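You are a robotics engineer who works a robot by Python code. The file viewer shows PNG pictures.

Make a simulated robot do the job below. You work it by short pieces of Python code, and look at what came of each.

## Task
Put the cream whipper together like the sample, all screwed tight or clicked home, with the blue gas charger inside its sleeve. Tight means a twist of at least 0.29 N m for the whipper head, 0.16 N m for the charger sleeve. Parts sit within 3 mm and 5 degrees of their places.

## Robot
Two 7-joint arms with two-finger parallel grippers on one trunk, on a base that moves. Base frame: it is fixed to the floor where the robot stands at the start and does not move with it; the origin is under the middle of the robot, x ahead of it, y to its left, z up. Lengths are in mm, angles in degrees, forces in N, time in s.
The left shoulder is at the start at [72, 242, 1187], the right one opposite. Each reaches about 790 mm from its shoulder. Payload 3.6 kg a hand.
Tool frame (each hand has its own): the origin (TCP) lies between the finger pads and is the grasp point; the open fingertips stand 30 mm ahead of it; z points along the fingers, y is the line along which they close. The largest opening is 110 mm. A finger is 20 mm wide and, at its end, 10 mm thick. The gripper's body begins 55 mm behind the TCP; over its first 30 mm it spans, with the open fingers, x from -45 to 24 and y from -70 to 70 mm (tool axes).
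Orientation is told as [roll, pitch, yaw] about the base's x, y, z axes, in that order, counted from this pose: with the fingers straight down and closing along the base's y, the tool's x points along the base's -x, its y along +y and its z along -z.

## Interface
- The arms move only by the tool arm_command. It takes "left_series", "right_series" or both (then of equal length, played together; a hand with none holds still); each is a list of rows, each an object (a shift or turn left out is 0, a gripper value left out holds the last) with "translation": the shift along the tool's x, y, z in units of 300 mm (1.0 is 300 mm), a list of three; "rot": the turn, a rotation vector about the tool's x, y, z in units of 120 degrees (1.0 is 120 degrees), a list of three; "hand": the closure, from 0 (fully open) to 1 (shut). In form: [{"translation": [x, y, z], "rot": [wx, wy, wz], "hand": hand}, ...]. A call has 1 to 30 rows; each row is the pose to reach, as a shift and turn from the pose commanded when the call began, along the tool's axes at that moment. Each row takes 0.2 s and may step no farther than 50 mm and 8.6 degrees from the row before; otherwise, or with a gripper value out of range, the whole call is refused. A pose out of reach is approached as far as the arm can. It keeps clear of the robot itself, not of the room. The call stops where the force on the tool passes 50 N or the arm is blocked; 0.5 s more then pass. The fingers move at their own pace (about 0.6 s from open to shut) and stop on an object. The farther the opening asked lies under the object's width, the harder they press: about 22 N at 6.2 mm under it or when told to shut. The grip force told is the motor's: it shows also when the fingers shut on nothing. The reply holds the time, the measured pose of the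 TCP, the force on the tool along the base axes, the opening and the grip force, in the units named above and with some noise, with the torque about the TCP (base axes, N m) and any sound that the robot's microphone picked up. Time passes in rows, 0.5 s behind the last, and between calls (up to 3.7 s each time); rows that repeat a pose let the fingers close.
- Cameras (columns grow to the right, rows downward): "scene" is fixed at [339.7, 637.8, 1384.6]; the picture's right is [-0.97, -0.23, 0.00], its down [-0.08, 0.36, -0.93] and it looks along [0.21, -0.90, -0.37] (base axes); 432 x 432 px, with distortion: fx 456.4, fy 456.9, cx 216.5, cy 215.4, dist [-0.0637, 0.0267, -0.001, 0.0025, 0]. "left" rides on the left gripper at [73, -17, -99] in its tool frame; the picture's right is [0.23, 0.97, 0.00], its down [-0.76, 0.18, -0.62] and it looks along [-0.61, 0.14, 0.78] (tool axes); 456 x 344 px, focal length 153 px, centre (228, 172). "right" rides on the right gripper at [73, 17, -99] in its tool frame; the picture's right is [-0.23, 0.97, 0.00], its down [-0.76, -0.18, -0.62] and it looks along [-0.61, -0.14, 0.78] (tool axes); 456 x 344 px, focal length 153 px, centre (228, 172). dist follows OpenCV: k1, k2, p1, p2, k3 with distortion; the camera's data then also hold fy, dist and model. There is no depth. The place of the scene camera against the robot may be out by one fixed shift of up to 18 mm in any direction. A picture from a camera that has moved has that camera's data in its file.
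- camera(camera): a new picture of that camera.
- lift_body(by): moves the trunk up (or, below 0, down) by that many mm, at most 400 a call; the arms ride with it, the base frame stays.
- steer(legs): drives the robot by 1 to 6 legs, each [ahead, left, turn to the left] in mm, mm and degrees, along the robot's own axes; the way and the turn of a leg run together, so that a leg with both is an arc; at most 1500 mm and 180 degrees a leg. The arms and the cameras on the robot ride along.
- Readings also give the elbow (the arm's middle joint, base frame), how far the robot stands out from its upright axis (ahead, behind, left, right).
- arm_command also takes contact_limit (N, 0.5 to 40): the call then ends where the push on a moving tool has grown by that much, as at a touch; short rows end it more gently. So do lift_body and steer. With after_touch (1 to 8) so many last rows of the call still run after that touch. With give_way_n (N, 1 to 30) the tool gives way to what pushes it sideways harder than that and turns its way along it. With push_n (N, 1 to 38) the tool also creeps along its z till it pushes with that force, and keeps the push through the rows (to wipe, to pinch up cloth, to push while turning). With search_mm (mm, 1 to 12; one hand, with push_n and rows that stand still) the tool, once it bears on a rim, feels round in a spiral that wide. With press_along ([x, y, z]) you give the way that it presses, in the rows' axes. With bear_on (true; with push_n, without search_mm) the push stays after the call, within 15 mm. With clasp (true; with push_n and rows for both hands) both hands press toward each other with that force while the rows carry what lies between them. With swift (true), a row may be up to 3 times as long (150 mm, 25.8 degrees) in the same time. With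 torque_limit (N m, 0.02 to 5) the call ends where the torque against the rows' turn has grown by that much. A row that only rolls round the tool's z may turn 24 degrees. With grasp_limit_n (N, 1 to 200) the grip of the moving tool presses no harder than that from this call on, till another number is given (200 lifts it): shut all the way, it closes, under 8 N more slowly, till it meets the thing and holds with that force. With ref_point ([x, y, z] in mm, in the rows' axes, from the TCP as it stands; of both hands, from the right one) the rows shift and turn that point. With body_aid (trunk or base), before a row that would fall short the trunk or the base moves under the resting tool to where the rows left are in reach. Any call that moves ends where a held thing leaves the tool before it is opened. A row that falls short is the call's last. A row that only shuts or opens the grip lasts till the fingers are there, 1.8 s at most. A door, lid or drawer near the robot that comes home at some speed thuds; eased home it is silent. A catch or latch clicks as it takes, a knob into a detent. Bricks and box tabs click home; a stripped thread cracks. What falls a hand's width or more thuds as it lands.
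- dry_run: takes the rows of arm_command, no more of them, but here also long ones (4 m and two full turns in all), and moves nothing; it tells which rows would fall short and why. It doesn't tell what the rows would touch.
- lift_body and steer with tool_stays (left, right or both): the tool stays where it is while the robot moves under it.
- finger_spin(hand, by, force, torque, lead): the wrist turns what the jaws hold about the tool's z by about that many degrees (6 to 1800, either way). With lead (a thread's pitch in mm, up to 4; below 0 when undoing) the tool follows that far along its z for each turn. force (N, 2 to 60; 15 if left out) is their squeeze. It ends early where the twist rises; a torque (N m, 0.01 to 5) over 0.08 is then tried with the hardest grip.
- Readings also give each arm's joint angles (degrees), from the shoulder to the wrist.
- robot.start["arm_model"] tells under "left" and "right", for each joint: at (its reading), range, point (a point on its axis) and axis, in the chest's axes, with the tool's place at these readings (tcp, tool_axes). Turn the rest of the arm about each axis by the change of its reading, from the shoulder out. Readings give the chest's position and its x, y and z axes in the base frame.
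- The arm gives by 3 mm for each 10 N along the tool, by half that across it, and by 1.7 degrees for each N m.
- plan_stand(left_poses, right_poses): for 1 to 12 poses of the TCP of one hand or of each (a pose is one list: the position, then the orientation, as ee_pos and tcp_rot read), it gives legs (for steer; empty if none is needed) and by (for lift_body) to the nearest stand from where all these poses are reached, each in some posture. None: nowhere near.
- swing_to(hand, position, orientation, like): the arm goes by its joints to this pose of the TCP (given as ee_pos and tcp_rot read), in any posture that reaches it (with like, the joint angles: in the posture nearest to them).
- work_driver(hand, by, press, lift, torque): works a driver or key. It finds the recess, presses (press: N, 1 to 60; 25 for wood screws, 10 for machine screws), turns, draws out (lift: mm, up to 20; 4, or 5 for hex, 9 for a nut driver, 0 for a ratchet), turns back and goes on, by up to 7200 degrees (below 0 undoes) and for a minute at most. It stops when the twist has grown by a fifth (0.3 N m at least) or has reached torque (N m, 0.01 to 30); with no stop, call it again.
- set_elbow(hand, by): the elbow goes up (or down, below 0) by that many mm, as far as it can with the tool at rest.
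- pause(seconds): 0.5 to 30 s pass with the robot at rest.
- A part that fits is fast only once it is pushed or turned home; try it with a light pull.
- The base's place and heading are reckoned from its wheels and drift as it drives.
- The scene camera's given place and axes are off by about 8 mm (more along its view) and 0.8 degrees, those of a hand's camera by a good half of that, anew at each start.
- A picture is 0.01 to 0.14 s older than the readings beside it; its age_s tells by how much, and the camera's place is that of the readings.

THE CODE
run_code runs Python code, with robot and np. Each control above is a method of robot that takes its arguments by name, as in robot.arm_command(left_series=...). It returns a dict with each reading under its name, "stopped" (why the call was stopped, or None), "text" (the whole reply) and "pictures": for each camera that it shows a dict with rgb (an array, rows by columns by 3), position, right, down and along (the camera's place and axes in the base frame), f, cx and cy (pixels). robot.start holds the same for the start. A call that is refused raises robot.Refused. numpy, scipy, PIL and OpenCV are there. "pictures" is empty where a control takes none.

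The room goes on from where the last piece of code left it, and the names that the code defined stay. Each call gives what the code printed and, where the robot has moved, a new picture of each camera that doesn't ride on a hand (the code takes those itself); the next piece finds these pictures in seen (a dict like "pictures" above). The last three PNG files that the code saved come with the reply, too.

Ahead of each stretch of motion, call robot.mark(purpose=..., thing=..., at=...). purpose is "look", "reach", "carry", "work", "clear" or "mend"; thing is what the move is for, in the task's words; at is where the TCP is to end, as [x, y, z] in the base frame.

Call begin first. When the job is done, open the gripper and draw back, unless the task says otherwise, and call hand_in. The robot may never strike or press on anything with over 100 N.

Request:
begin()

```text
The code runs in /workdir/runs/start0.
t: 0.0
left_ee_pos: [476.4, 16.1, 1236.6]
left_tcp_rot: [-0.3, -0.3, 0.1]
left_contact_force: [-0.3, -0.3, -0.1]
left_ft_torque: [-0.02, -0.02, 0.04]
left_finger_gap: 110.0
left_finger_force: 0.0
left_joint angles: [124.3, 8.5, -82.3, 72.0, 163.9, -137.5, 121.0]
left_elbow: [351.6, 259.5, 1324.5]
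right_ee_pos: [322.7, -257.5, 1212.6]
right_tcp_rot: [0.1, -0.1, 0.0]
right_contact_force: [0.5, 0.2, 0.9]
right_ft_torque: [-0.04, 0.01, 0.03]
right_finger_gap: 110.2
right_finger_force: 0.1
right_joint angles: [127.3, 60.4, -76.2, 124.7, -112.4, 146.1, -165.2]
right_elbow: [224.2, -497.9, 1279.2]
trunk travel left (down, up): [-303.0, 460.0]
robot x, y, heading: [0.8, -1.4, 0.2]
stands out: [533.0, 270.0, 327.0, 566.0]
chest position: [52.1, -0.1, 1189.3]
chest axes: [[0.9894, 0.0, -0.1454], [0.0, 1.0, 0.0001], [0.1454, -0.0001, 0.9894]]
at 0 s; pictures: scene
```

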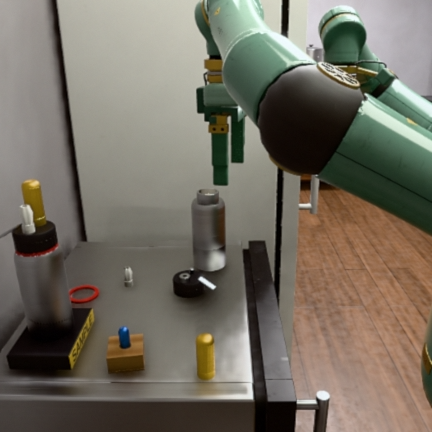

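```python
from PIL import Image
import cv2, json
print(robot.start.keys())
print(robot.start['arm_model'])
def save(p,name,s=3,crop=None):
    im=Image.fromarray(p['rgb'])
    if crop: im=im.crop(crop)
    im=im.resize((im.width*s,im.height*s),Image.LANCZOS); im.save(name)
pics={}
for c in ['scene','left','right']:
    r=robot.camera(camera=c)
    p=r['pictures'][c]; pics[c]=p
    print(c,{k:v for k,v in p.items() if k!='rgb'})
    save(p,c+'.png')
```

```text
dict_keys(['stopped', 'text', 't', 'left_ee_pos', 'left_tcp_rot', 'left_contact_force', 'left_ft_torque', 'left_finger_gap', 'left_finger_force', 'left_joint angles', 'left_elbow', 'right_ee_pos', 'right_tcp_rot', 'right_contact_force', 'right_ft_torque', 'right_finger_gap', 'right_finger_force', 'right_joint angles', 'right_elbow', 'trunk travel left (down, up)', 'robot x, y, heading', 'stands out', 'chest position', 'chest axes', 'pictures', 'arm_model'])
{'left': {'at': [124.34, 8.52, -82.31, 72.04, 163.86, -137.52, 121.04], 'range': [[-66.0, 170.0], [-23.0, 147.0], [-147.0, 147.0], [2.0, 144.0], [-164.0, 164.0], [-164.0, 164.0], [-172.0, 172.0]], 'point': [[19.4, 173.8, 0.2], [19.4, 241.9, 0.2], [95.8, 255.7, 52.4], [275.4, 259.5, 180.0], [324.8, 190.7, 226.5], [382.6, 17.1, 296.3], [390.9, 16.8, 241.9]], 'axis': [[0.0, -1.0, 0.0001], [-0.5645, 0.0001, 0.8255], [-0.8164, -0.1481, -0.5582], [0.5757, -0.1325, -0.8068], [-0.295, 0.8866, -0.3562], [-0.81, 0.4471, 0.3795], [-0.1515, 0.0051, 0.9884]], 'slides': [False, False, False, False, False, False, False], 'tcp': [411.4, 16.1, 108.5], 'tool_axes': [[-0.9885, -0.0027, -0.1515], [-0.0019, 1.0, -0.0055], [0.1515, -0.0051, -0.9884]]}, 'right': {'at': [127.29, 60.39, -76.15, 124.72, -112.37, 146.05, -165.23], 'range': [[-66.0, 170.0], [-23.0, 147.0], [-147.0, 147.0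], [2.0, 144.0], [-164.0, 164.0], [-164.0, 164.0], [-172.0, 172.0]], 'point': [[19.4, -173.5, 0.2], [19.3, -241.5, 0.2], [56.1, -322.9, 28.3], [157.3, -498.8, 114.2], [194.7, -429.7, 170.5], [235.6, -255.5, 250.1], [243.5, -255.5, 195.7]], 'axis': [[0.0, -1.0, 0.0001], [0.6063, -0.0001, -0.7952], [0.3929, -0.8694, 0.2997], [-0.7541, -0.1181, 0.646], [0.2088, 0.8895, 0.4064], [-0.1457, 0.8372, -0.5271], [0.1453, -0.0001, -0.9894]], 'slides': [False, False, False, False, False, False, False], 'tcp': [263.2, -255.5, 62.1], 'tool_axes': [[-0.9894, 0.0, -0.1453], [0.0, 1.0, -0.0002], [0.1453, -0.0001, -0.9894]]}}
scene {'position': array([ 339.7,  637.8, 1384.6]), 'right': array([-0.9735, -0.2287,  0.    ]), 'down': array([-0.0846,  0.3603, -0.929 ]), 'along': array([ 0.2124, -0.9044, -0.3701]), 'f': 456.4, 'cx': 216.5, 'cy': 215.4, 'fy': 456.9, 'dist': array([-0.0637,  0.0267, -0.001 ,  0.0025,  0.    ]), 'model': 'radial', 'age_s': 0.067}
left {'position': array([ 4.0170e+02, -1.2000e+00,  1.3349e+03]), 'right': array([-0.2298,  0.9732, -0.0067]), 'down': array([0.7573, 0.1832, 0.6269]), 'along': array([ 0.6113,  0.1389, -0.7791]), 'f': 153.0, 'cx': 228.0, 'cy': 172.0, 'age_s': 0.029}
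right {'position': array([ 249.5, -238.6, 1310.1]), 'right': array([ 0.2275,  0.9738, -0.0014]), 'down': array([ 0.7608, -0.1768,  0.6244]), 'along': array([ 0.6078, -0.1431, -0.7811]), 'f': 153.0, 'cx': 228.0, 'cy': 172.0, 'age_s': 0.047}
at 0 s; pictures: scene.png, left.png, right.png
```

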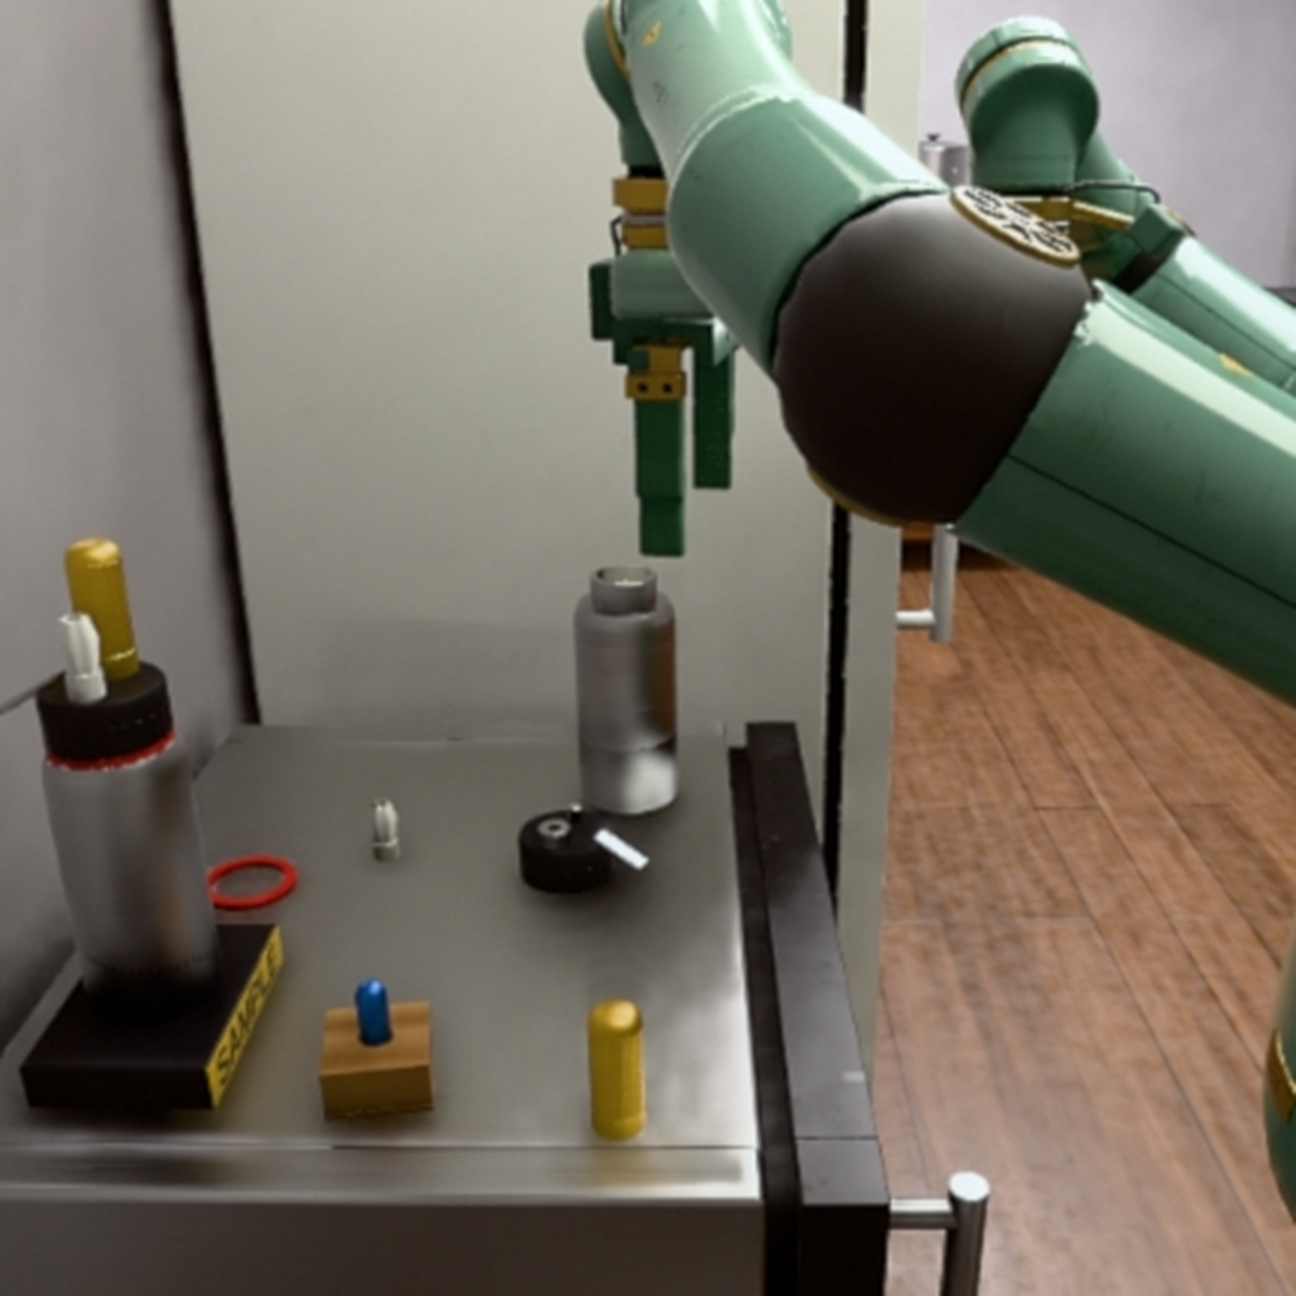

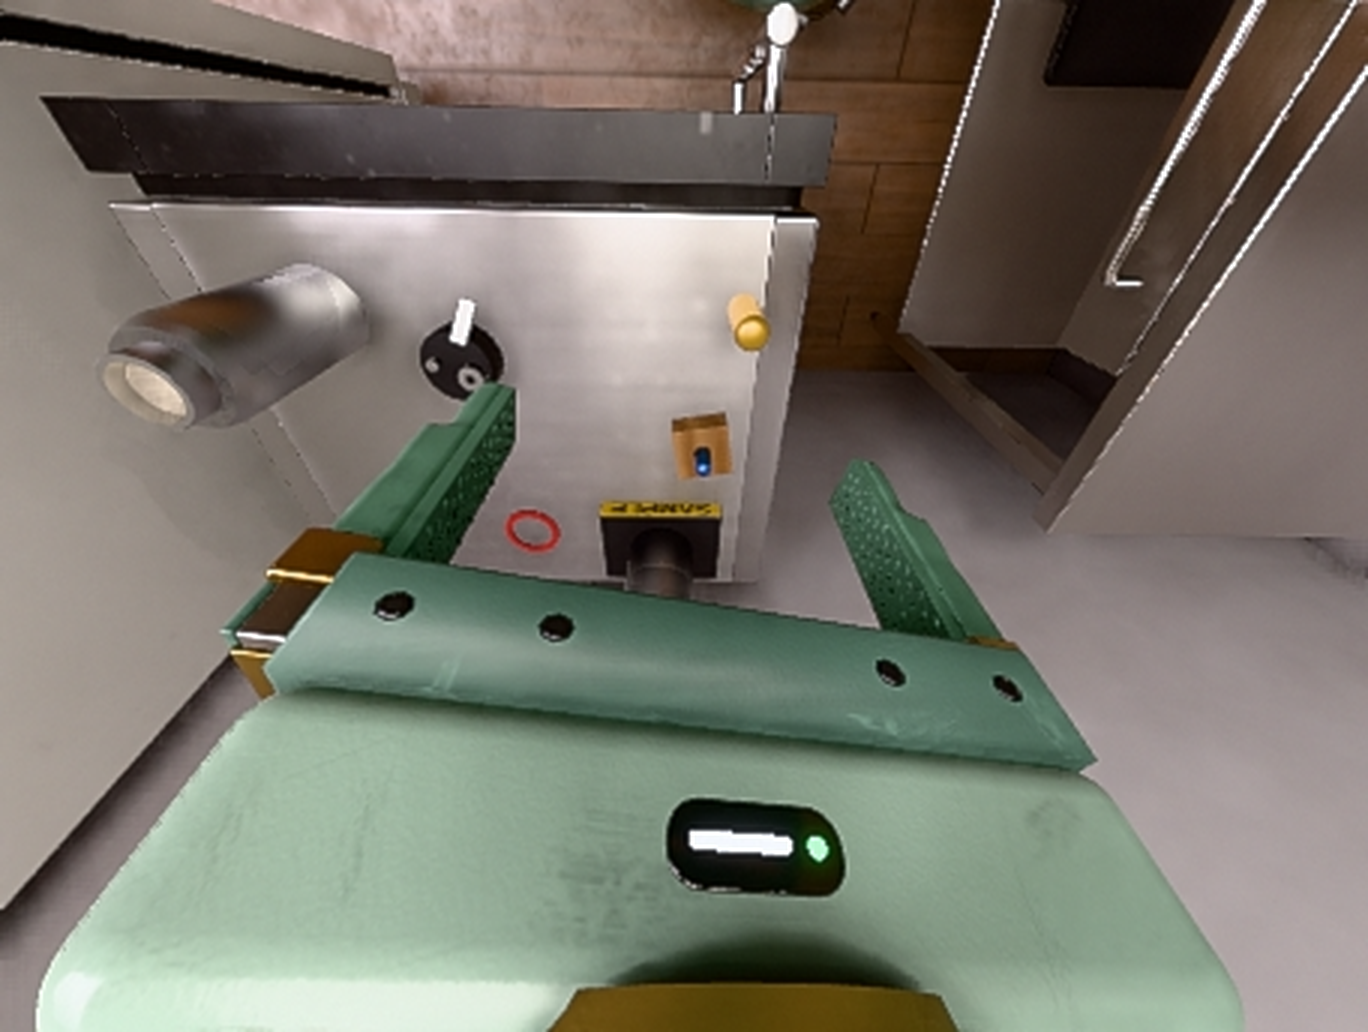

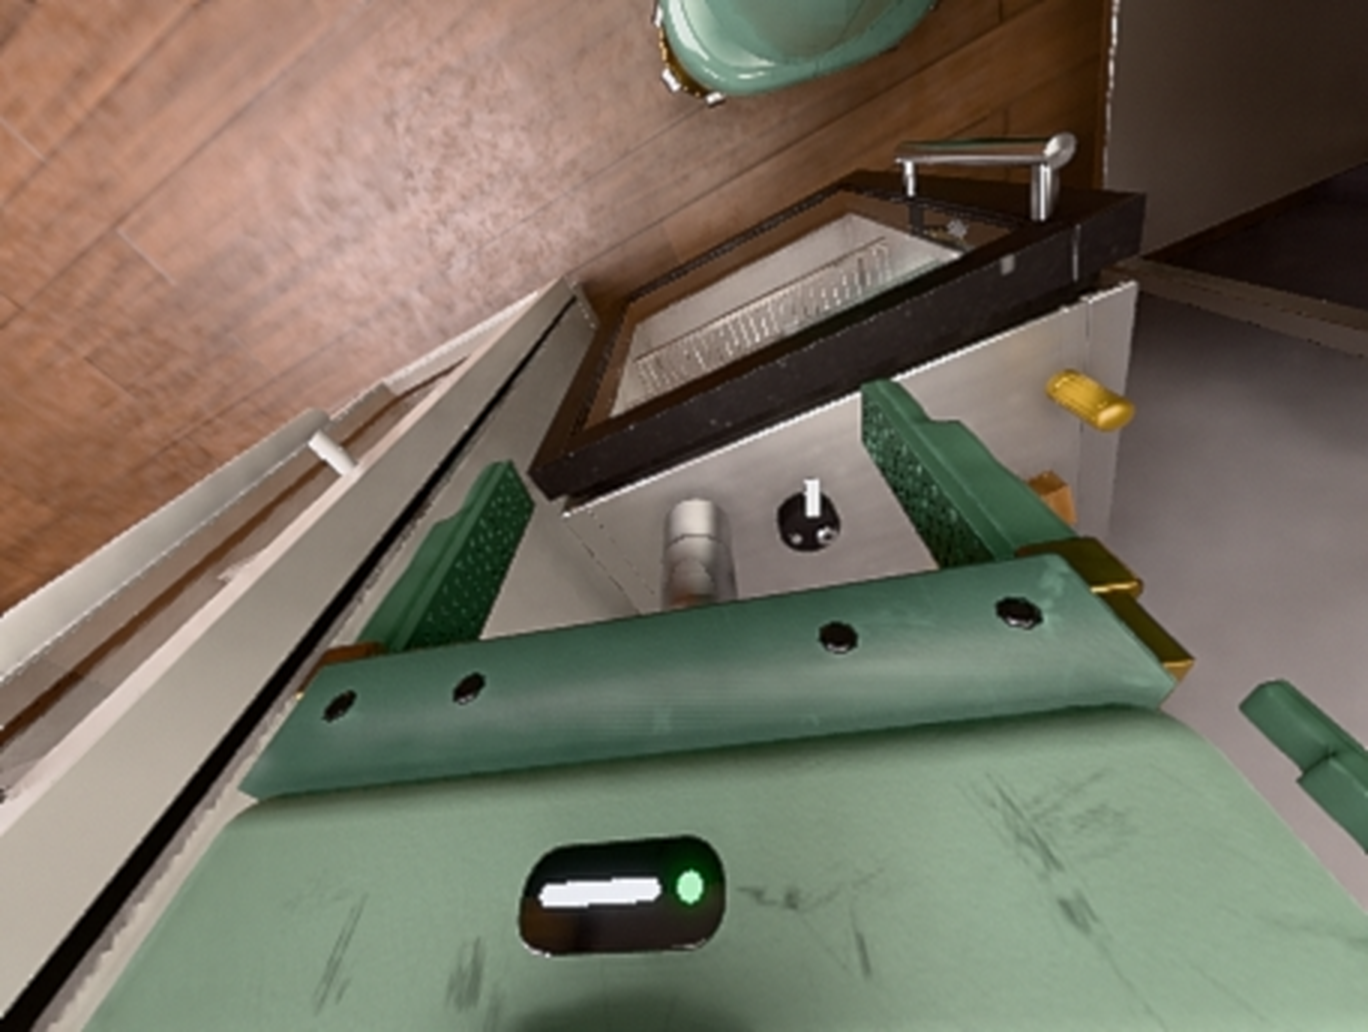

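```python
def grab(c,n=6):
    ps=[robot.camera(camera=c)['pictures'][c] for _ in range(n)]
    p=dict(ps[-1]); p['rgb']=np.clip(np.mean([q['rgb'].astype(float) for q in ps],0),0,255).round().astype(np.uint8)
    for k in ['position','right','down','along']:
        p[k]=np.mean([q[k] for q in ps],0)
    return p
S0=grab('scene',10); L0=grab('left',10); R0=grab('right',10)
def zoom(p,name,crop,s=8,gamma=1.0,grid=10):
    a=p['rgb'].astype(float)/255
    a=(a**gamma*255).astype(np.uint8)
    x0,y0,x1,y1=crop
    im=cv2.resize(a[y0:y1,x0:x1],None,fx=s,fy=s,interpolation=cv2.INTER_CUBIC)
    im=np.ascontiguousarray(im)
    if grid:
        for x in range((x0//grid+1)*grid,x1,grid):
            X=int((x-x0+.5)*s); cv2.line(im,(X,0),(X,8),(0,255,255),1); cv2.putText(im,str(x),(X-12,20),0,0.4,(0,255,255),1)
        for y in range((y0//grid+1)*grid,y1,grid):
            Y=int((y-y0+.5)*s); cv2.line(im,(0,Y),(8,Y),(0,255,255),1); cv2.putText(im,str(y),(10,Y+4),0,0.4,(0,255,255),1)
    Image.fromarray(im).save(name)
    return im
zoom(S0,'a.png',(0,170,110,310),9,0.7)
zoom(S0,'b.png',(110,180,240,310),9,0.7)
zoom(S0,'c.png',(90,310,230,390),9,0.8)
```

```text
at 0 s; pictures: a.png, b.png, c.png
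```

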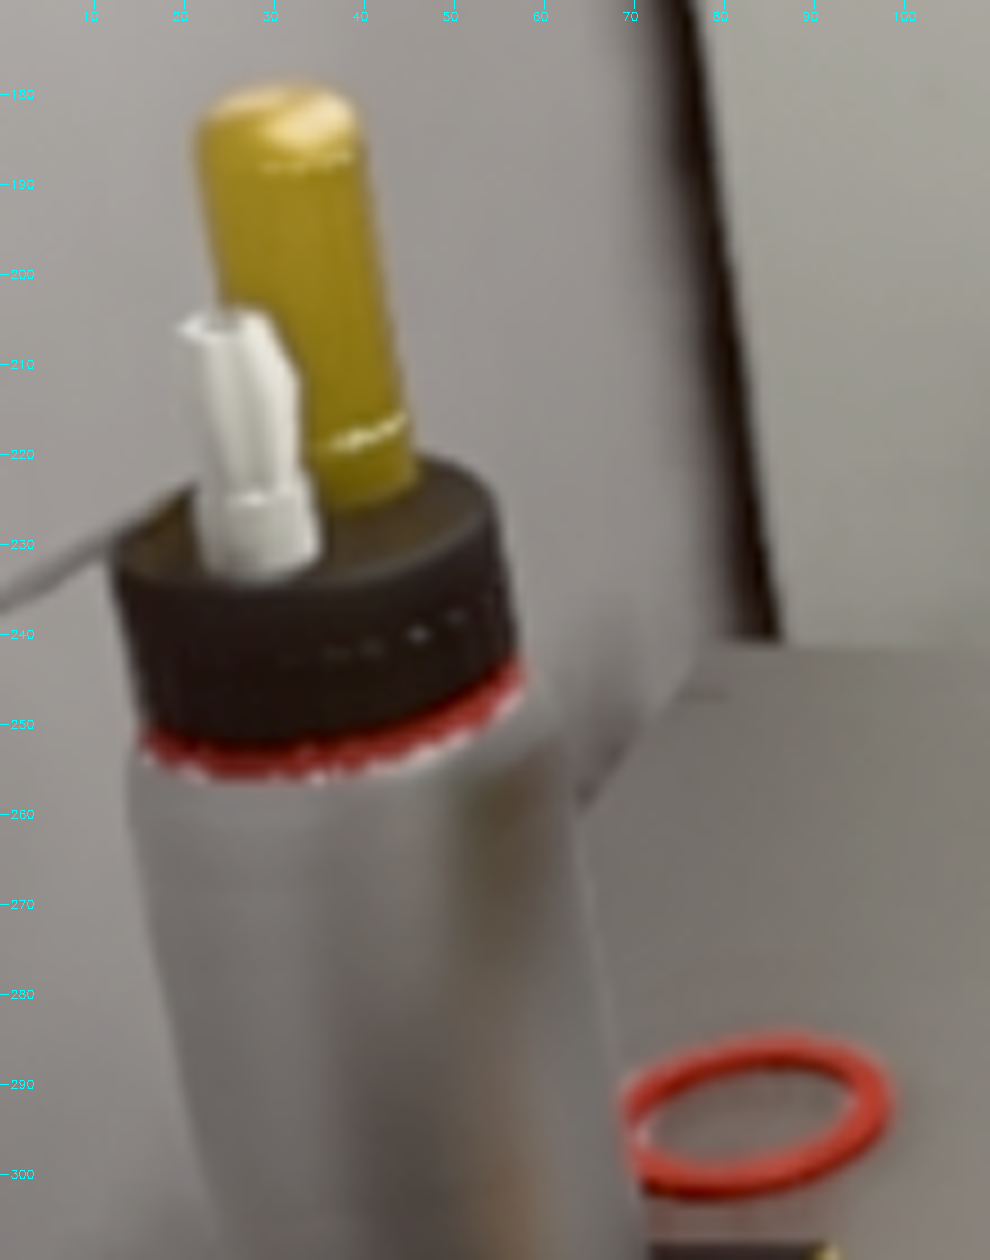

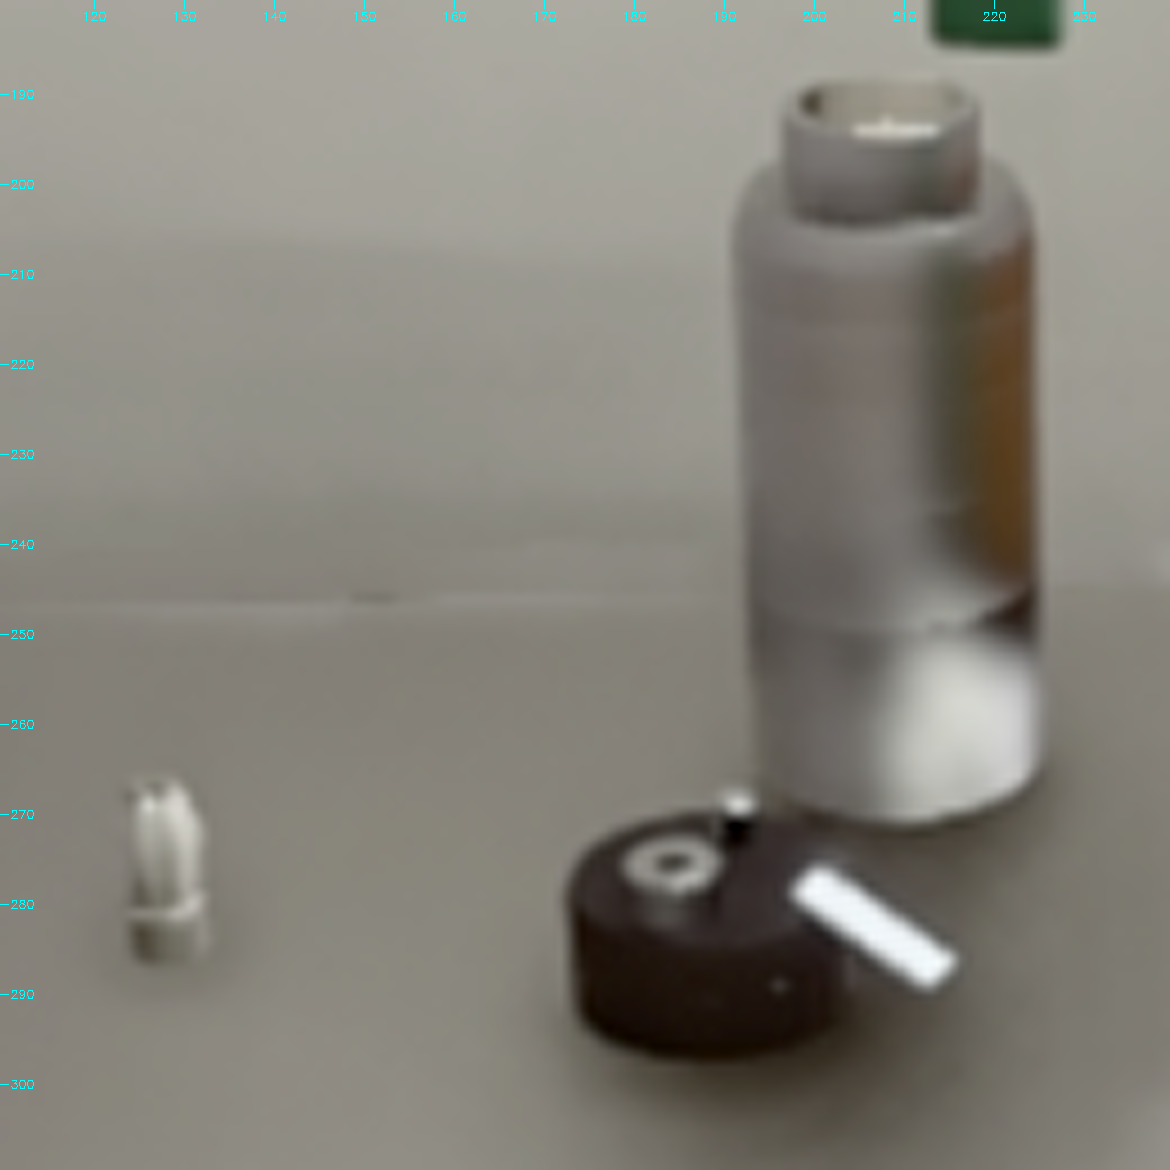

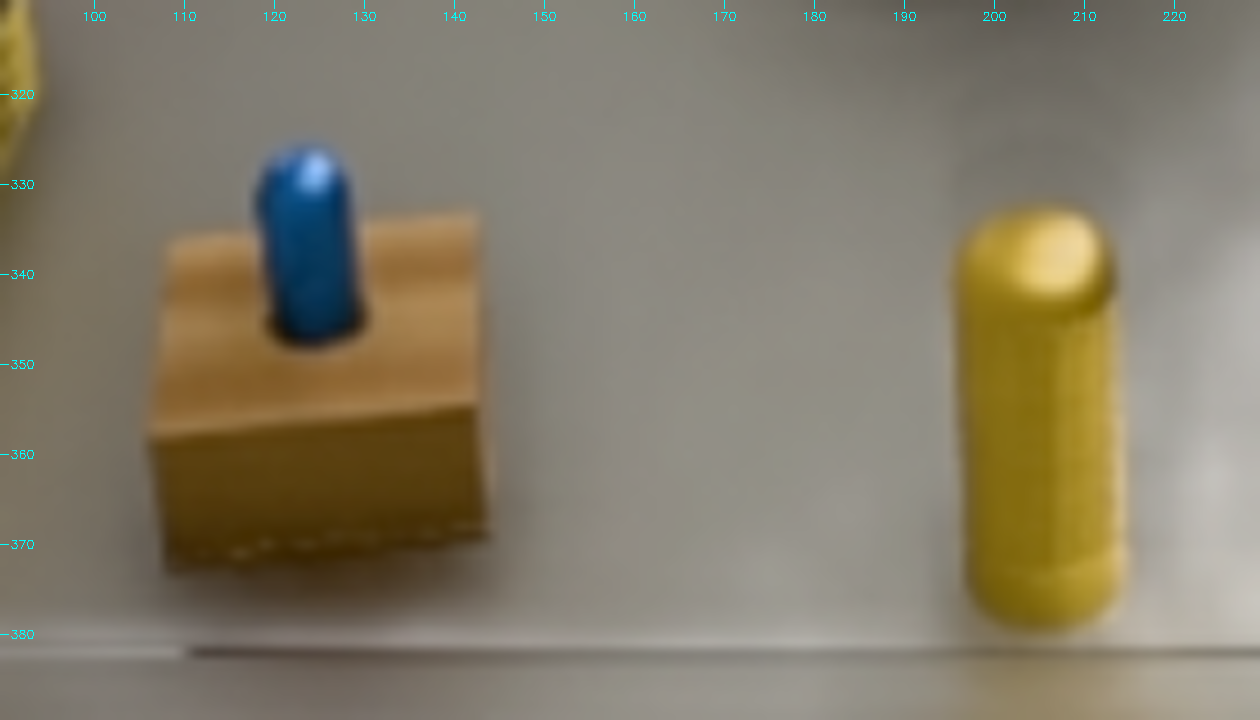

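```python
zoom(L0,'a.png',(25,75,175,155),9,0.8)
zoom(L0,'b.png',(160,90,270,205),9,0.8)
zoom(R0,'c.png',(210,110,390,210),7,0.8)
```

```text
at 0 s; pictures: a.png, b.png, c.png
```

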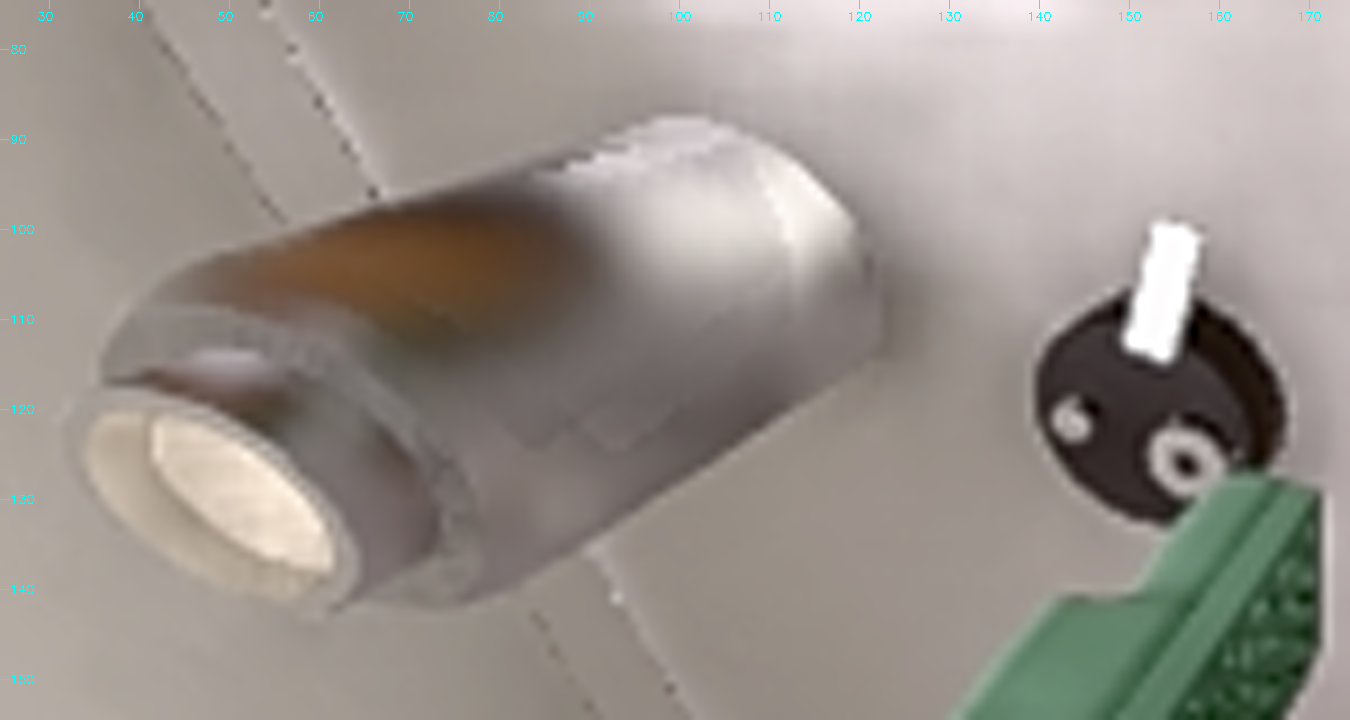

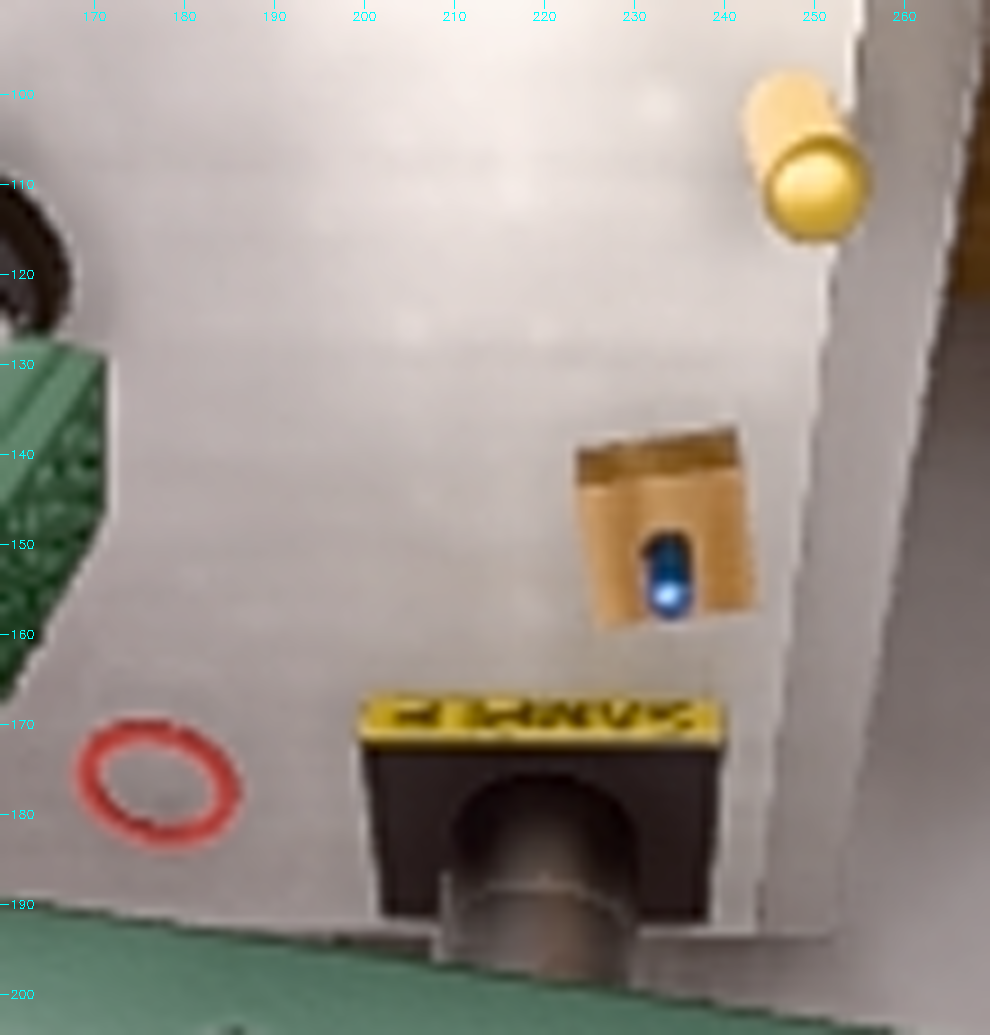

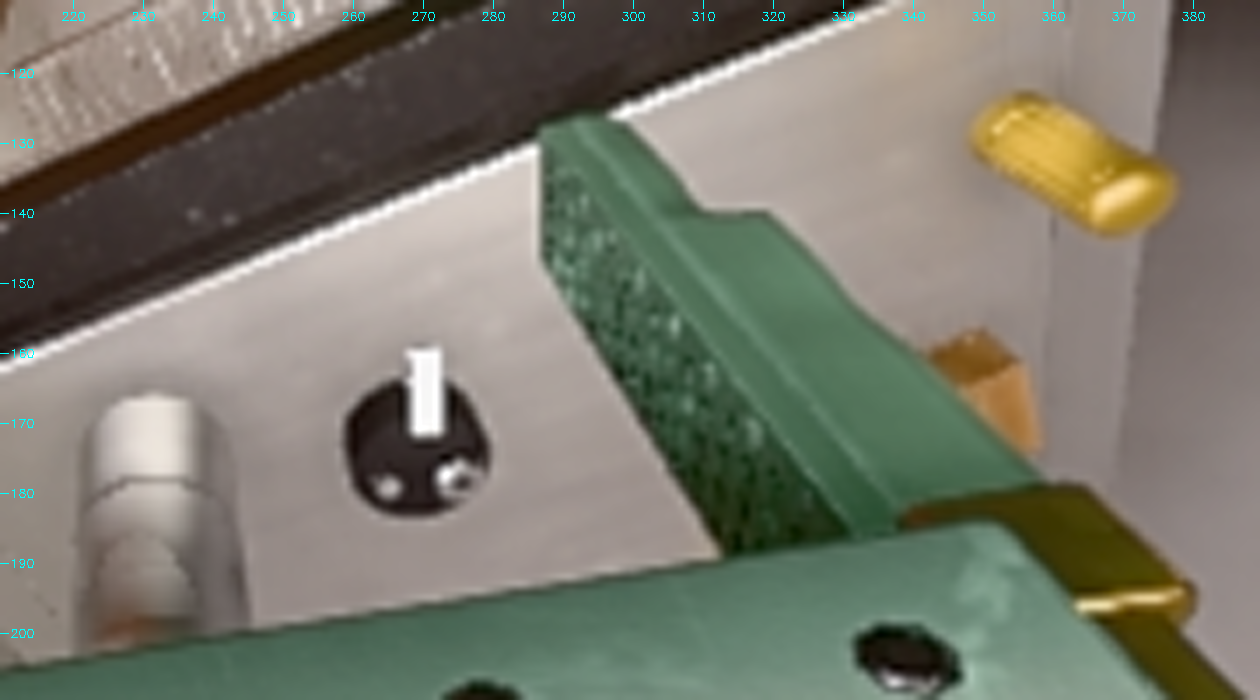

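```python
from scipy.spatial.transform import Rotation as Rot
from scipy.optimize import least_squares
np.set_printoptions(precision=2,suppress=True,linewidth=150)
def camR(p):
    M=np.array([p['right'],p['down'],p['along']],float).T
    U,_,Vt=np.linalg.svd(M); return U@Vt
def K(p): return np.array([[p['f'],0,p['cx']],[0,p.get('fy',p['f']),p['cy']],[0,0,1.]])
def ray(p,u,v):
    d=np.array(p.get('dist',np.zeros(5)),float)
    xy=cv2.undistortPoints(np.array([[[u,v]]],float),K(p),d)[0,0]
    r=camR(p)@np.array([xy[0],xy[1],1]); return np.array(p['position'],float),r/np.linalg.norm(r)
def proj(p,X):
    X=np.atleast_2d(np.array(X,float)); Xc=(X-p['position'])@camR(p)
    d=np.array(p.get('dist',np.zeros(5)),float)
    return cv2.projectPoints(Xc,np.zeros(3),np.zeros(3),K(p),d)[0][:,0]
def tri(obs):
    A=np.zeros((3,3));b=np.zeros(3)
    for p,u,v in obs:
        o,r=ray(p,u,v);M=np.eye(3)-np.outer(r,r);A+=M;b+=M@o
    X=np.linalg.solve(A,b)
    return X,[ (proj(p,X)[0]-[u,v]).round(1) for p,u,v in obs]
def onz(p,u,v,z):
    o,r=ray(p,u,v); return o+r*(z-o[2])/r[2]
feat={
'socket':[(S0,184.2,275.4),(L0,156.4,126),(R0,275.4,178.3)],
'pin':[(S0,191.4,268.7),(L0,143.6,121.4),(R0,265,179.2)],
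'lever_tip':[(S0,214.6,287.6),(L0,155.4,99.5),(R0,270.2,159.4)],
'lever_root':[(S0,199,277),(L0,152,114.3),(R0,270.5,171.9)],
'mouth':[(S0,207.3,191.7),(L0,48,130)],
'sleeve_top':[(S0,204.4,337),(L0,250.2,110.6),(R0,370.5,138)],
'charger_top':[(S0,123.2,330.5),(L0,234,155.7)],
'ring':[(S0,83.5,293.3),(L0,177.2,176.5)],
'blk1':[(S0,142.6,333.3),(L0,223.8,143.6)],
'blk2':[(S0,142.4,354.4),(L0,242,141.3),(R0,355,161.5)],
'blk3':[(S0,106,358),(L0,243.6,157)],
'blk4':[(S0,108.2,336.2),(L0,226.2,159.4)],
}
for k,o in feat.items(): print(k,*tri(o))
```

```text
socket [ 605.37 -160.27  923.09] [array([-4.2, -3. ]), array([-0.3, -2.1]), array([ 0.2, -1.7])]
pin [ 600.33 -193.96  922.65] [array([-4.5, -3.2]), array([-0.4, -2.1]), array([ 0.2, -2.1])]
lever_tip [ 543.38 -168.48  897.16] [array([-4.7, -2.8]), array([-0.2, -2.3]), array([ 0.1, -1.9])]
lever_root [ 578.12 -173.1   916.24] [array([-4.7, -3.1]), array([-0.5, -2.1]), array([ 0.2, -2.2])]
mouth [ 589.18 -305.53 1058.58] [array([-2.9, -2.2]), array([ 0.5, -4.3])]
sleeve_top [498.78  73.97 951.93] [array([-4.5, -1.9]), array([ 0. , -2.1]), array([ 0.6, -1.3])]
charger_top [636.08  71.44 940.16] [array([-3.9, -2.6]), array([ 0.5, -2.5])]
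ring [ 811.64 -106.11  882.66] [array([-3.3, -3.2]), array([ 0.5, -2.5])]
blk1 [618.7   35.29 911.53] [array([-3.8, -2.2]), array([ 0.4, -2.5])]
blk2 [600.72  86.59 912.66] [array([-5.3, -3.7]), array([ 0.1, -1.7]), array([ 0.3, -1.8])]
blk3 [651.99 108.73 910.49] [array([-4. , -2.6]), array([ 0.4, -2.3])]
blk4 [673.65  55.46 911.04] [array([-3.8, -2.7]), array([ 0.4, -2.4])]
at 0 s; pictures: none, as the robot has not moved
```

```python
R_DOWN=np.diag([-1.,1,-1])
def rpy2R(rpy): return Rot.from_euler('xyz',rpy,degrees=True).as_matrix()@R_DOWN
def R2rpy(R): return Rot.from_matrix(R@R_DOWN.T).as_euler('xyz',degrees=True)
r=robot.camera(camera='left'); print(r['text']); print(r.keys())
st=robot.start
tips=np.array([[x,y,30] for y in(-65,-55,55,65) for x in(-10,10)],float)
def overlay(p,name,crop,s,pts,gamma=0.7,rad=3):
    im=zoom(p,name,crop,s,gamma)
    for u,v in proj(p,pts):
        cv2.circle(im,(int((u-crop[0]+.5)*s),int((v-crop[1]+.5)*s)),rad,(255,0,0),-1)
    Image.fromarray(im).save(name); return im
PL=tips@rpy2R(st['left_tcp_rot']).T+st['left_ee_pos']
PR=tips@rpy2R(st['right_tcp_rot']).T+st['right_ee_pos']
print(proj(L0,PL),proj(R0,PR),proj(S0,PL))
overlay(L0,'a.png',(130,115,320,190),7,PL)
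overlay(R0,'b.png',(135,115,325,190),7,PR)
overlay(S0,'c.png',(190,110,260,200),10,PL)
```

```text
taken
dict_keys(['stopped', 'text', 'taken', 'pictures'])
[[159.16 146.04]
 [158.12 126.13]
 [170.   148.16]
 [169.95 128.65]
 [276.75 169.01]
 [285.37 153.23]
 [285.45 170.71]
 [294.68 155.21]] [[169.04 170.58]
 [159.64 154.94]
 [177.77 168.89]
 [168.99 152.96]
 [285.35 148.15]
 [285.34 128.41]
 [296.31 146.03]
 [297.32 125.89]] [[225.4  155.06]
 [237.9  155.84]
 [224.05 156.64]
 [236.7  157.44]
 [206.59 177.15]
 [221.19 178.22]
 [204.72 179.35]
 [219.53 180.45]]
at 0 s; pictures: a.png, b.png, c.png
```

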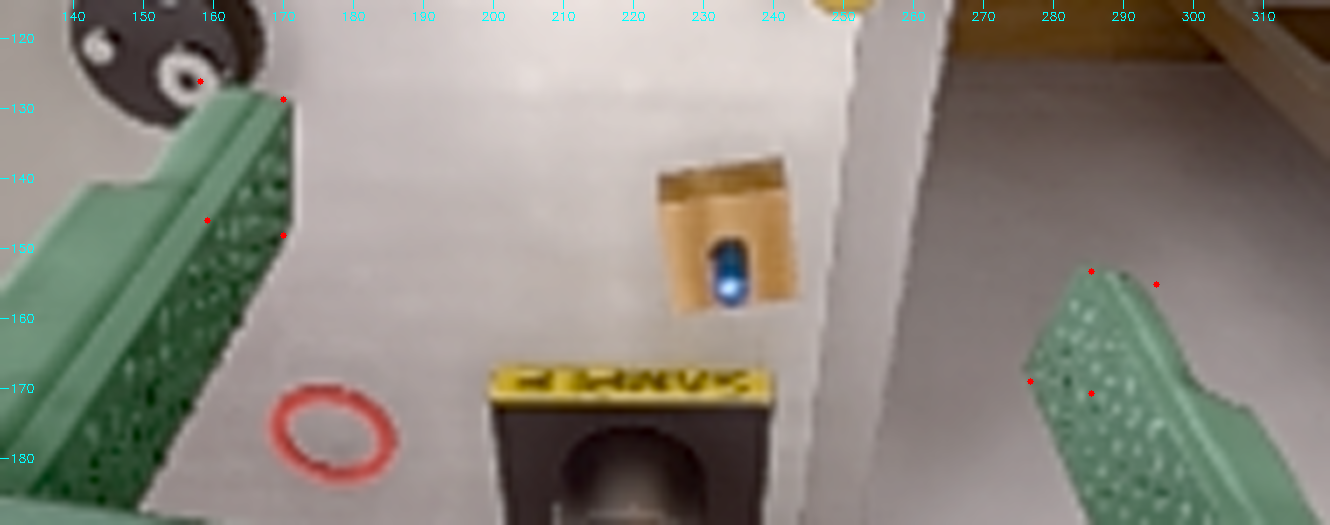

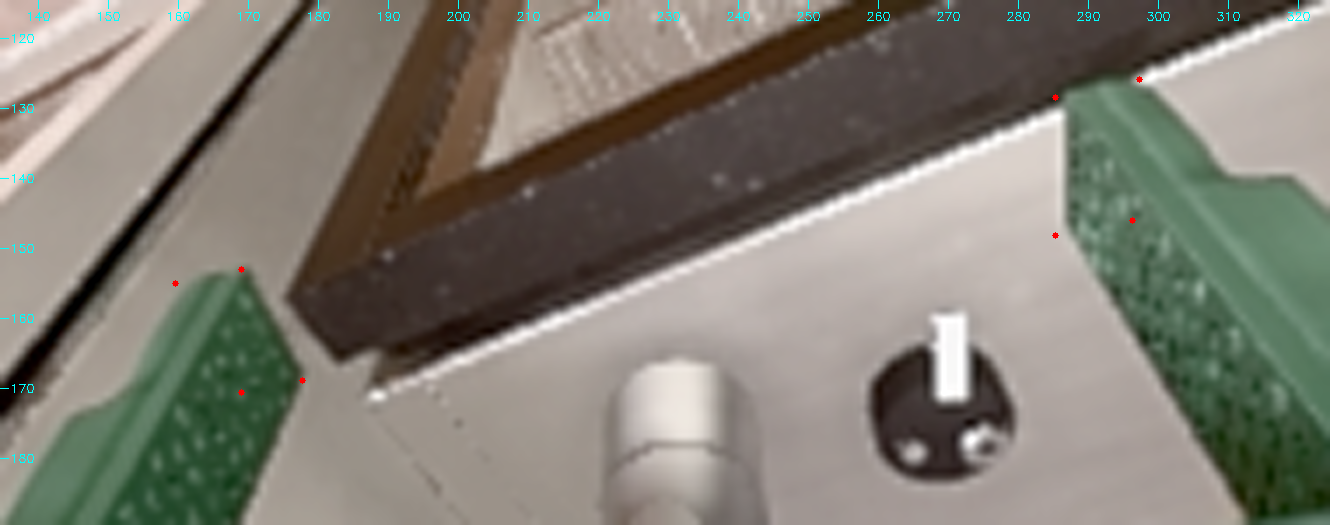

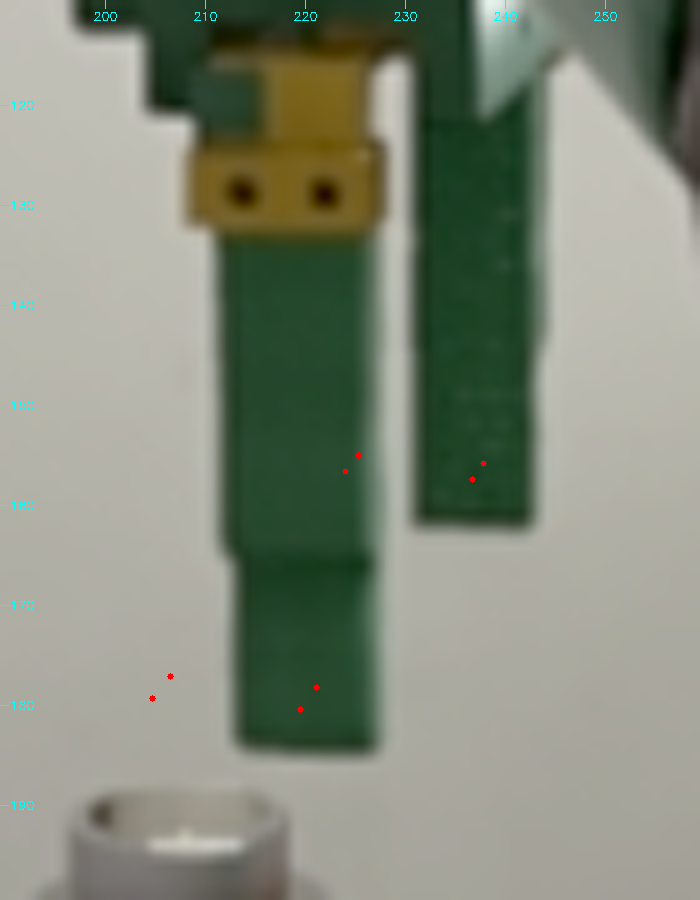

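```python
S0['name']='scene';L0['name']='left';R0['name']='right'
def corr(p,c):
    q=dict(p); Rc=camR(p)
    q['position']=np.array(p['position'])+Rc@c[:3]
    R2=Rc@Rot.from_rotvec(np.radians(c[3:6])).as_matrix()
    q['right'],q['down'],q['along']=R2.T
    return q
known=[(L0,PL[2],171.5,147),(L0,PL[3],171.5,128.6),(L0,PL[4],275.5,167.6),(L0,PL[5],284,152.7),
(R0,PR[2],177.8,167.6),(R0,PR[3],169.6,152.5),(R0,PR[4],286.4,147),(R0,PR[5],286.4,128),
(S0,PL[6],212.8,184.3),(S0,PL[7],227.5,185),(S0,PL[2],230.6,162.3),(S0,PL[3],243,162.6)]
feat['tl']=[(L0,36.6,68),(R0,187.6,171.4)]
feat['tr']=[(L0,272.3,72.6),(R0,378.6,93.8),(S0,252.6,399)]
feat['door_r_f']=[(L0,13,32.3),(R0,175.6,157.2),(S0,264.7,240.5)]
feat['door_l_f']=[(L0,278.3,38),(R0,381.5,64.3),(S0,295.3,401)]
feat['handle']=[(L0,260.7,7.2),(R0,353,49.3),(S0,322.5,395.3)]
names=list(feat)
def res(x):
    C={'scene':x[:6],'left':x[6:12],'right':x[12:18]}; P=x[18:].reshape(-1,3); out=[]
    cams={id(p):corr(p,C[p['name']]) for p in (S0,L0,R0)}
    for i,k in enumerate(names):
        for p,u,v in feat[k]: out+=list((proj(cams[id(p)],P[i])[0]-[u,v])/0.5)
    for p,X,u,v in known: out+=list((proj(cams[id(p)],X)[0]-[u,v])/0.7)
    out+=list(x[:3]/12)+list(x[3:6]/0.6)+list(x[6:9]/3)+list(x[9:12]/.35)+list(x[12:15]/3)+list(x[15:18]/.35)
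    return np.array(out)
x0=np.r_[np.zeros(18),np.concatenate([tri(feat[k])[0] for k in names])]
s=least_squares(res,x0,loss='soft_l1')
print(s.x[:18].reshape(3,6)); 
CAL={'scene':s.x[:6],'left':s.x[6:12],'right':s.x[12:18]}
S0c,L0c,R0c=[corr(p,CAL[p['name']]) for p in (S0,L0,R0)]
for i,k in enumerate(names): print(k,s.x[18+3*i:21+3*i],tri([(corr(p,CAL[p['name']]),u,v) for p,u,v in feat[k]])[1])
print(res(s.x)[-42:])
for nm,p,u,v,z in [('base front',R0c,250,32,250),('base front',R0c,250,32,100),('base2',R0c,295,20,250),('base3',R0c,222,15,250),('fridge floor',R0c,191,93,0),('fridge floor2',R0c,130,128,0),('nozzle',S0c,128.3,284.6,875),('wallcorner',S0c,86,241,875),('samp',S0c,71,368.5,875),('samp',S0c,10,368.5,875),('samp',S0c,94.5,320,875)]:
    print(nm,onz(p,u,v,z))
print(tri([(S0c,313.5,206.5),(R0c,103.5,143)]), tri([(S0c,298.5,206.5),(R0c,117,156)]))
```

```text
[[ -6.41   3.85 -18.     0.81  -0.42   0.57]
 [ -0.42   0.98  -3.67  -0.13   0.12   0.02]
 [ -1.09   0.98   0.28   0.1    0.17  -0.07]]
socket [ 612.61 -160.64  924.07] [array([0.2, 0.2]), array([-0.1,  0.1]), array([0. , 0.1])]
pin [ 607.13 -194.52  923.8 ] [array([-0.1, -0.1]), array([-0.2,  0.1]), array([ 0.1, -0.2])]
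lever_tip [ 549.25 -168.82  898.27] [array([-0.2, -0.1]), array([-0.1, -0. ]), array([ 0. , -0.2])]
lever_root [ 584.42 -173.43  917.18] [array([-0.3, -0.2]), array([-0.3,  0.1]), array([ 0.1, -0.4])]
mouth [ 596.8  -307.43 1064.72] [array([0.2, 0.1]), array([-0. ,  0.3])]
sleeve_top [504.61  76.08 951.2 ] [array([0.7, 0.6]), array([-0.2,  0.1]), array([0.2, 0.4])]
charger_top [646.88  73.55 939.94] [array([-0., -0.]), array([ 0., -0.])]
ring [ 827.32 -107.87  883.13] [array([-0.1, -0.1]), array([ 0., -0.])]
blk1 [629.09  36.64 911.58] [array([0.1, 0.1]), array([-0. ,  0.1])]
blk2 [608.43  89.93 910.52] [array([-0.1, -0.2]), array([0. , 0.1]), array([-0. , -0.2])]
blk3 [663.29 111.74 909.76] [array([0.1, 0. ]), array([-0.,  0.])]
blk4 [685.49  57.3  910.71] [array([0., 0.]), array([-0.,  0.])]
tl [ 546.45 -455.45  884.92] [array([ 0.2, -0.1]), array([-0. ,  0.1])]
tr [421.09 116.   879.07] [array([ 0.1, -0. ]), array([-0. , -0.3]), array([-0.5, -0.3])]
door_r_f [ 483.35 -474.22  881.17] [array([ 0.8, -0.2]), array([-0.2,  0.2]), array([-0.1, -0.2])]
door_l_f [356.51 102.94 875.8 ] [array([ 0. , -0.1]), array([-0.1,  0.3]), array([0.3, 0.2])]
handle [315.32  49.14 846.53] [array([-0.2, -0.2]), array([ 0.2, -0. ]), array([-0.1,  0.1])]
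[-0.05  0.58  0.08 -0.36  0.31  0.31  0.09 -0.5   0.6   0.79 -0.12 -0.59 -0.43  0.62 -0.26 -0.57  0.04 -0.28 -0.37  0.01  0.13 -0.31  0.06  0.18
 -0.53  0.32 -1.5   1.35 -0.71  0.95 -0.14  0.33 -1.22 -0.36  0.34  0.07 -0.36  0.33  0.09  0.28  0.5  -0.2 ]
base front [ 204.75 -113.47  250.  ]
base front [198.33 -95.6  100.  ]
base2 [211.11 109.49 250.  ]
base3 [ 113.11 -238.09  250.  ]
fridge floor [ 439.28 -577.84    0.  ]
fridge floor2 [  582.84 -1212.27     0.  ]
nozzle [ 753.42 -178.3   875.  ]
wallcorner [ 968.98 -379.41  875.  ]
samp [732.73 111.82 875.  ]
samp [835.48 137.35 875.  ]
samp [762.02 -30.82 875.  ]
(array([ 363.33, -608.49,  940.5 ]), [array([-0.6, -0.3]), array([-0.2, -0.7])]) (array([ 406.1 , -599.01,  941.43]), [array([-0.7, -0.5]), array([-0.2, -0.9])])
at 0 s; pictures: none, as the robot has not moved
```

```python
print('handle bottom', [onz(R0c,299,52,z) for z in (400,500,600)])
o,d=ray(S0c,421,362)
for y in (0,60,120): print('knee',o+d*(y-o[1])/d[1])
print([onz(L0c,262,6,z) for z in (250,500,900)])
def ps(**k):
    try:
        r=robot.plan_stand(**k); print(r['text'].replace('\n',' | '))
    except Exception as e: print('ERR',e)
for pitch in (0,-15,-30):
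  for yaw in (0,-45):
    print(pitch,yaw); ps(left_poses=[[827,-108,912,0,pitch,yaw]]); ps(right_poses=[[827,-108,912,0,pitch,-yaw]])
print('bottle')
ps(left_poses=[[597,-307,1080,0,0,0],[597,-307,1240,0,0,0]],right_poses=[[597,-307,960,0,-90,12]])
ps(right_poses=[[597,-307,1080,0,0,0],[597,-307,1240,0,0,0]],left_poses=[[597,-307,960,0,-90,-40]])
ps(left_poses=[[597,-307,1080,0,0,0],[597,-307,1240,0,0,0],[827,-108,912,0,0,0],[752,-172,925,0,0,0],[647,73,950,0,0,0],[505,76,950,0,0,0]],right_poses=[[597,-307,960,0,-90,12]])
```

```text
handle bottom [array([331.61,  82.73, 400.  ]), array([322.67,  47.3 , 500.  ]), array([313.72,  11.87, 600.  ])]
knee [162.95  -0.   900.18]
knee [179.29  60.   944.71]
knee [195.62 120.   989.24]
[array([207.26, 117.  , 250.  ]), array([251.6 ,  89.68, 500.  ]), array([322.54,  45.97, 900.  ])]
0 0
legs: [[150.0, -225.0, 0.0], [0.0, 0.0, -15.0]] | by: -200.0
legs: [[75.0, -75.0, 0.0], [0.0, 0.0, 60.0]] | by: -200.0
0 -45
legs: [[150.0, -225.0, 0.0], [0.0, 0.0, -15.0]] | by: -200.0
legs: [[75.0, -75.0, 0.0], [0.0, 0.0, 60.0]] | by: -200.0
-15 0
legs: [[150.0, -225.0, 0.0], [0.0, 0.0, -15.0]] | by: -100.0
legs: [[75.0, 0.0, 0.0], [0.0, 0.0, 30.0]] | by: -100.0
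-15 -45
legs: [[150.0, -225.0, 0.0], [0.0, 0.0, -15.0]] | by: -100.0
legs: [[75.0, -75.0, 0.0], [0.0, 0.0, 60.0]] | by: 0.0
-30 0
legs: [[75.0, -75.0, 0.0], [0.0, 0.0, -30.0]] | by: -100.0
legs: [[75.0, 0.0, 0.0], [0.0, 0.0, 30.0]] | by: -100.0
-30 -45
legs: [[75.0, -75.0, 0.0], [0.0, 0.0, -30.0]] | by: -100.0
legs: [[75.0, 0.0, 0.0], [0.0, 0.0, 30.0]] | by: -100.0
bottle
legs: [[150.0, -375.0, 0.0]] | by: 0.0
legs: [[75.0, -225.0, 0.0], [0.0, 0.0, 15.0]] | by: 0.0
legs: [[150.0, -300.0, 0.0], [0.0, 0.0, -15.0]] | by: 0.0
at 0 s; pictures: scene
```

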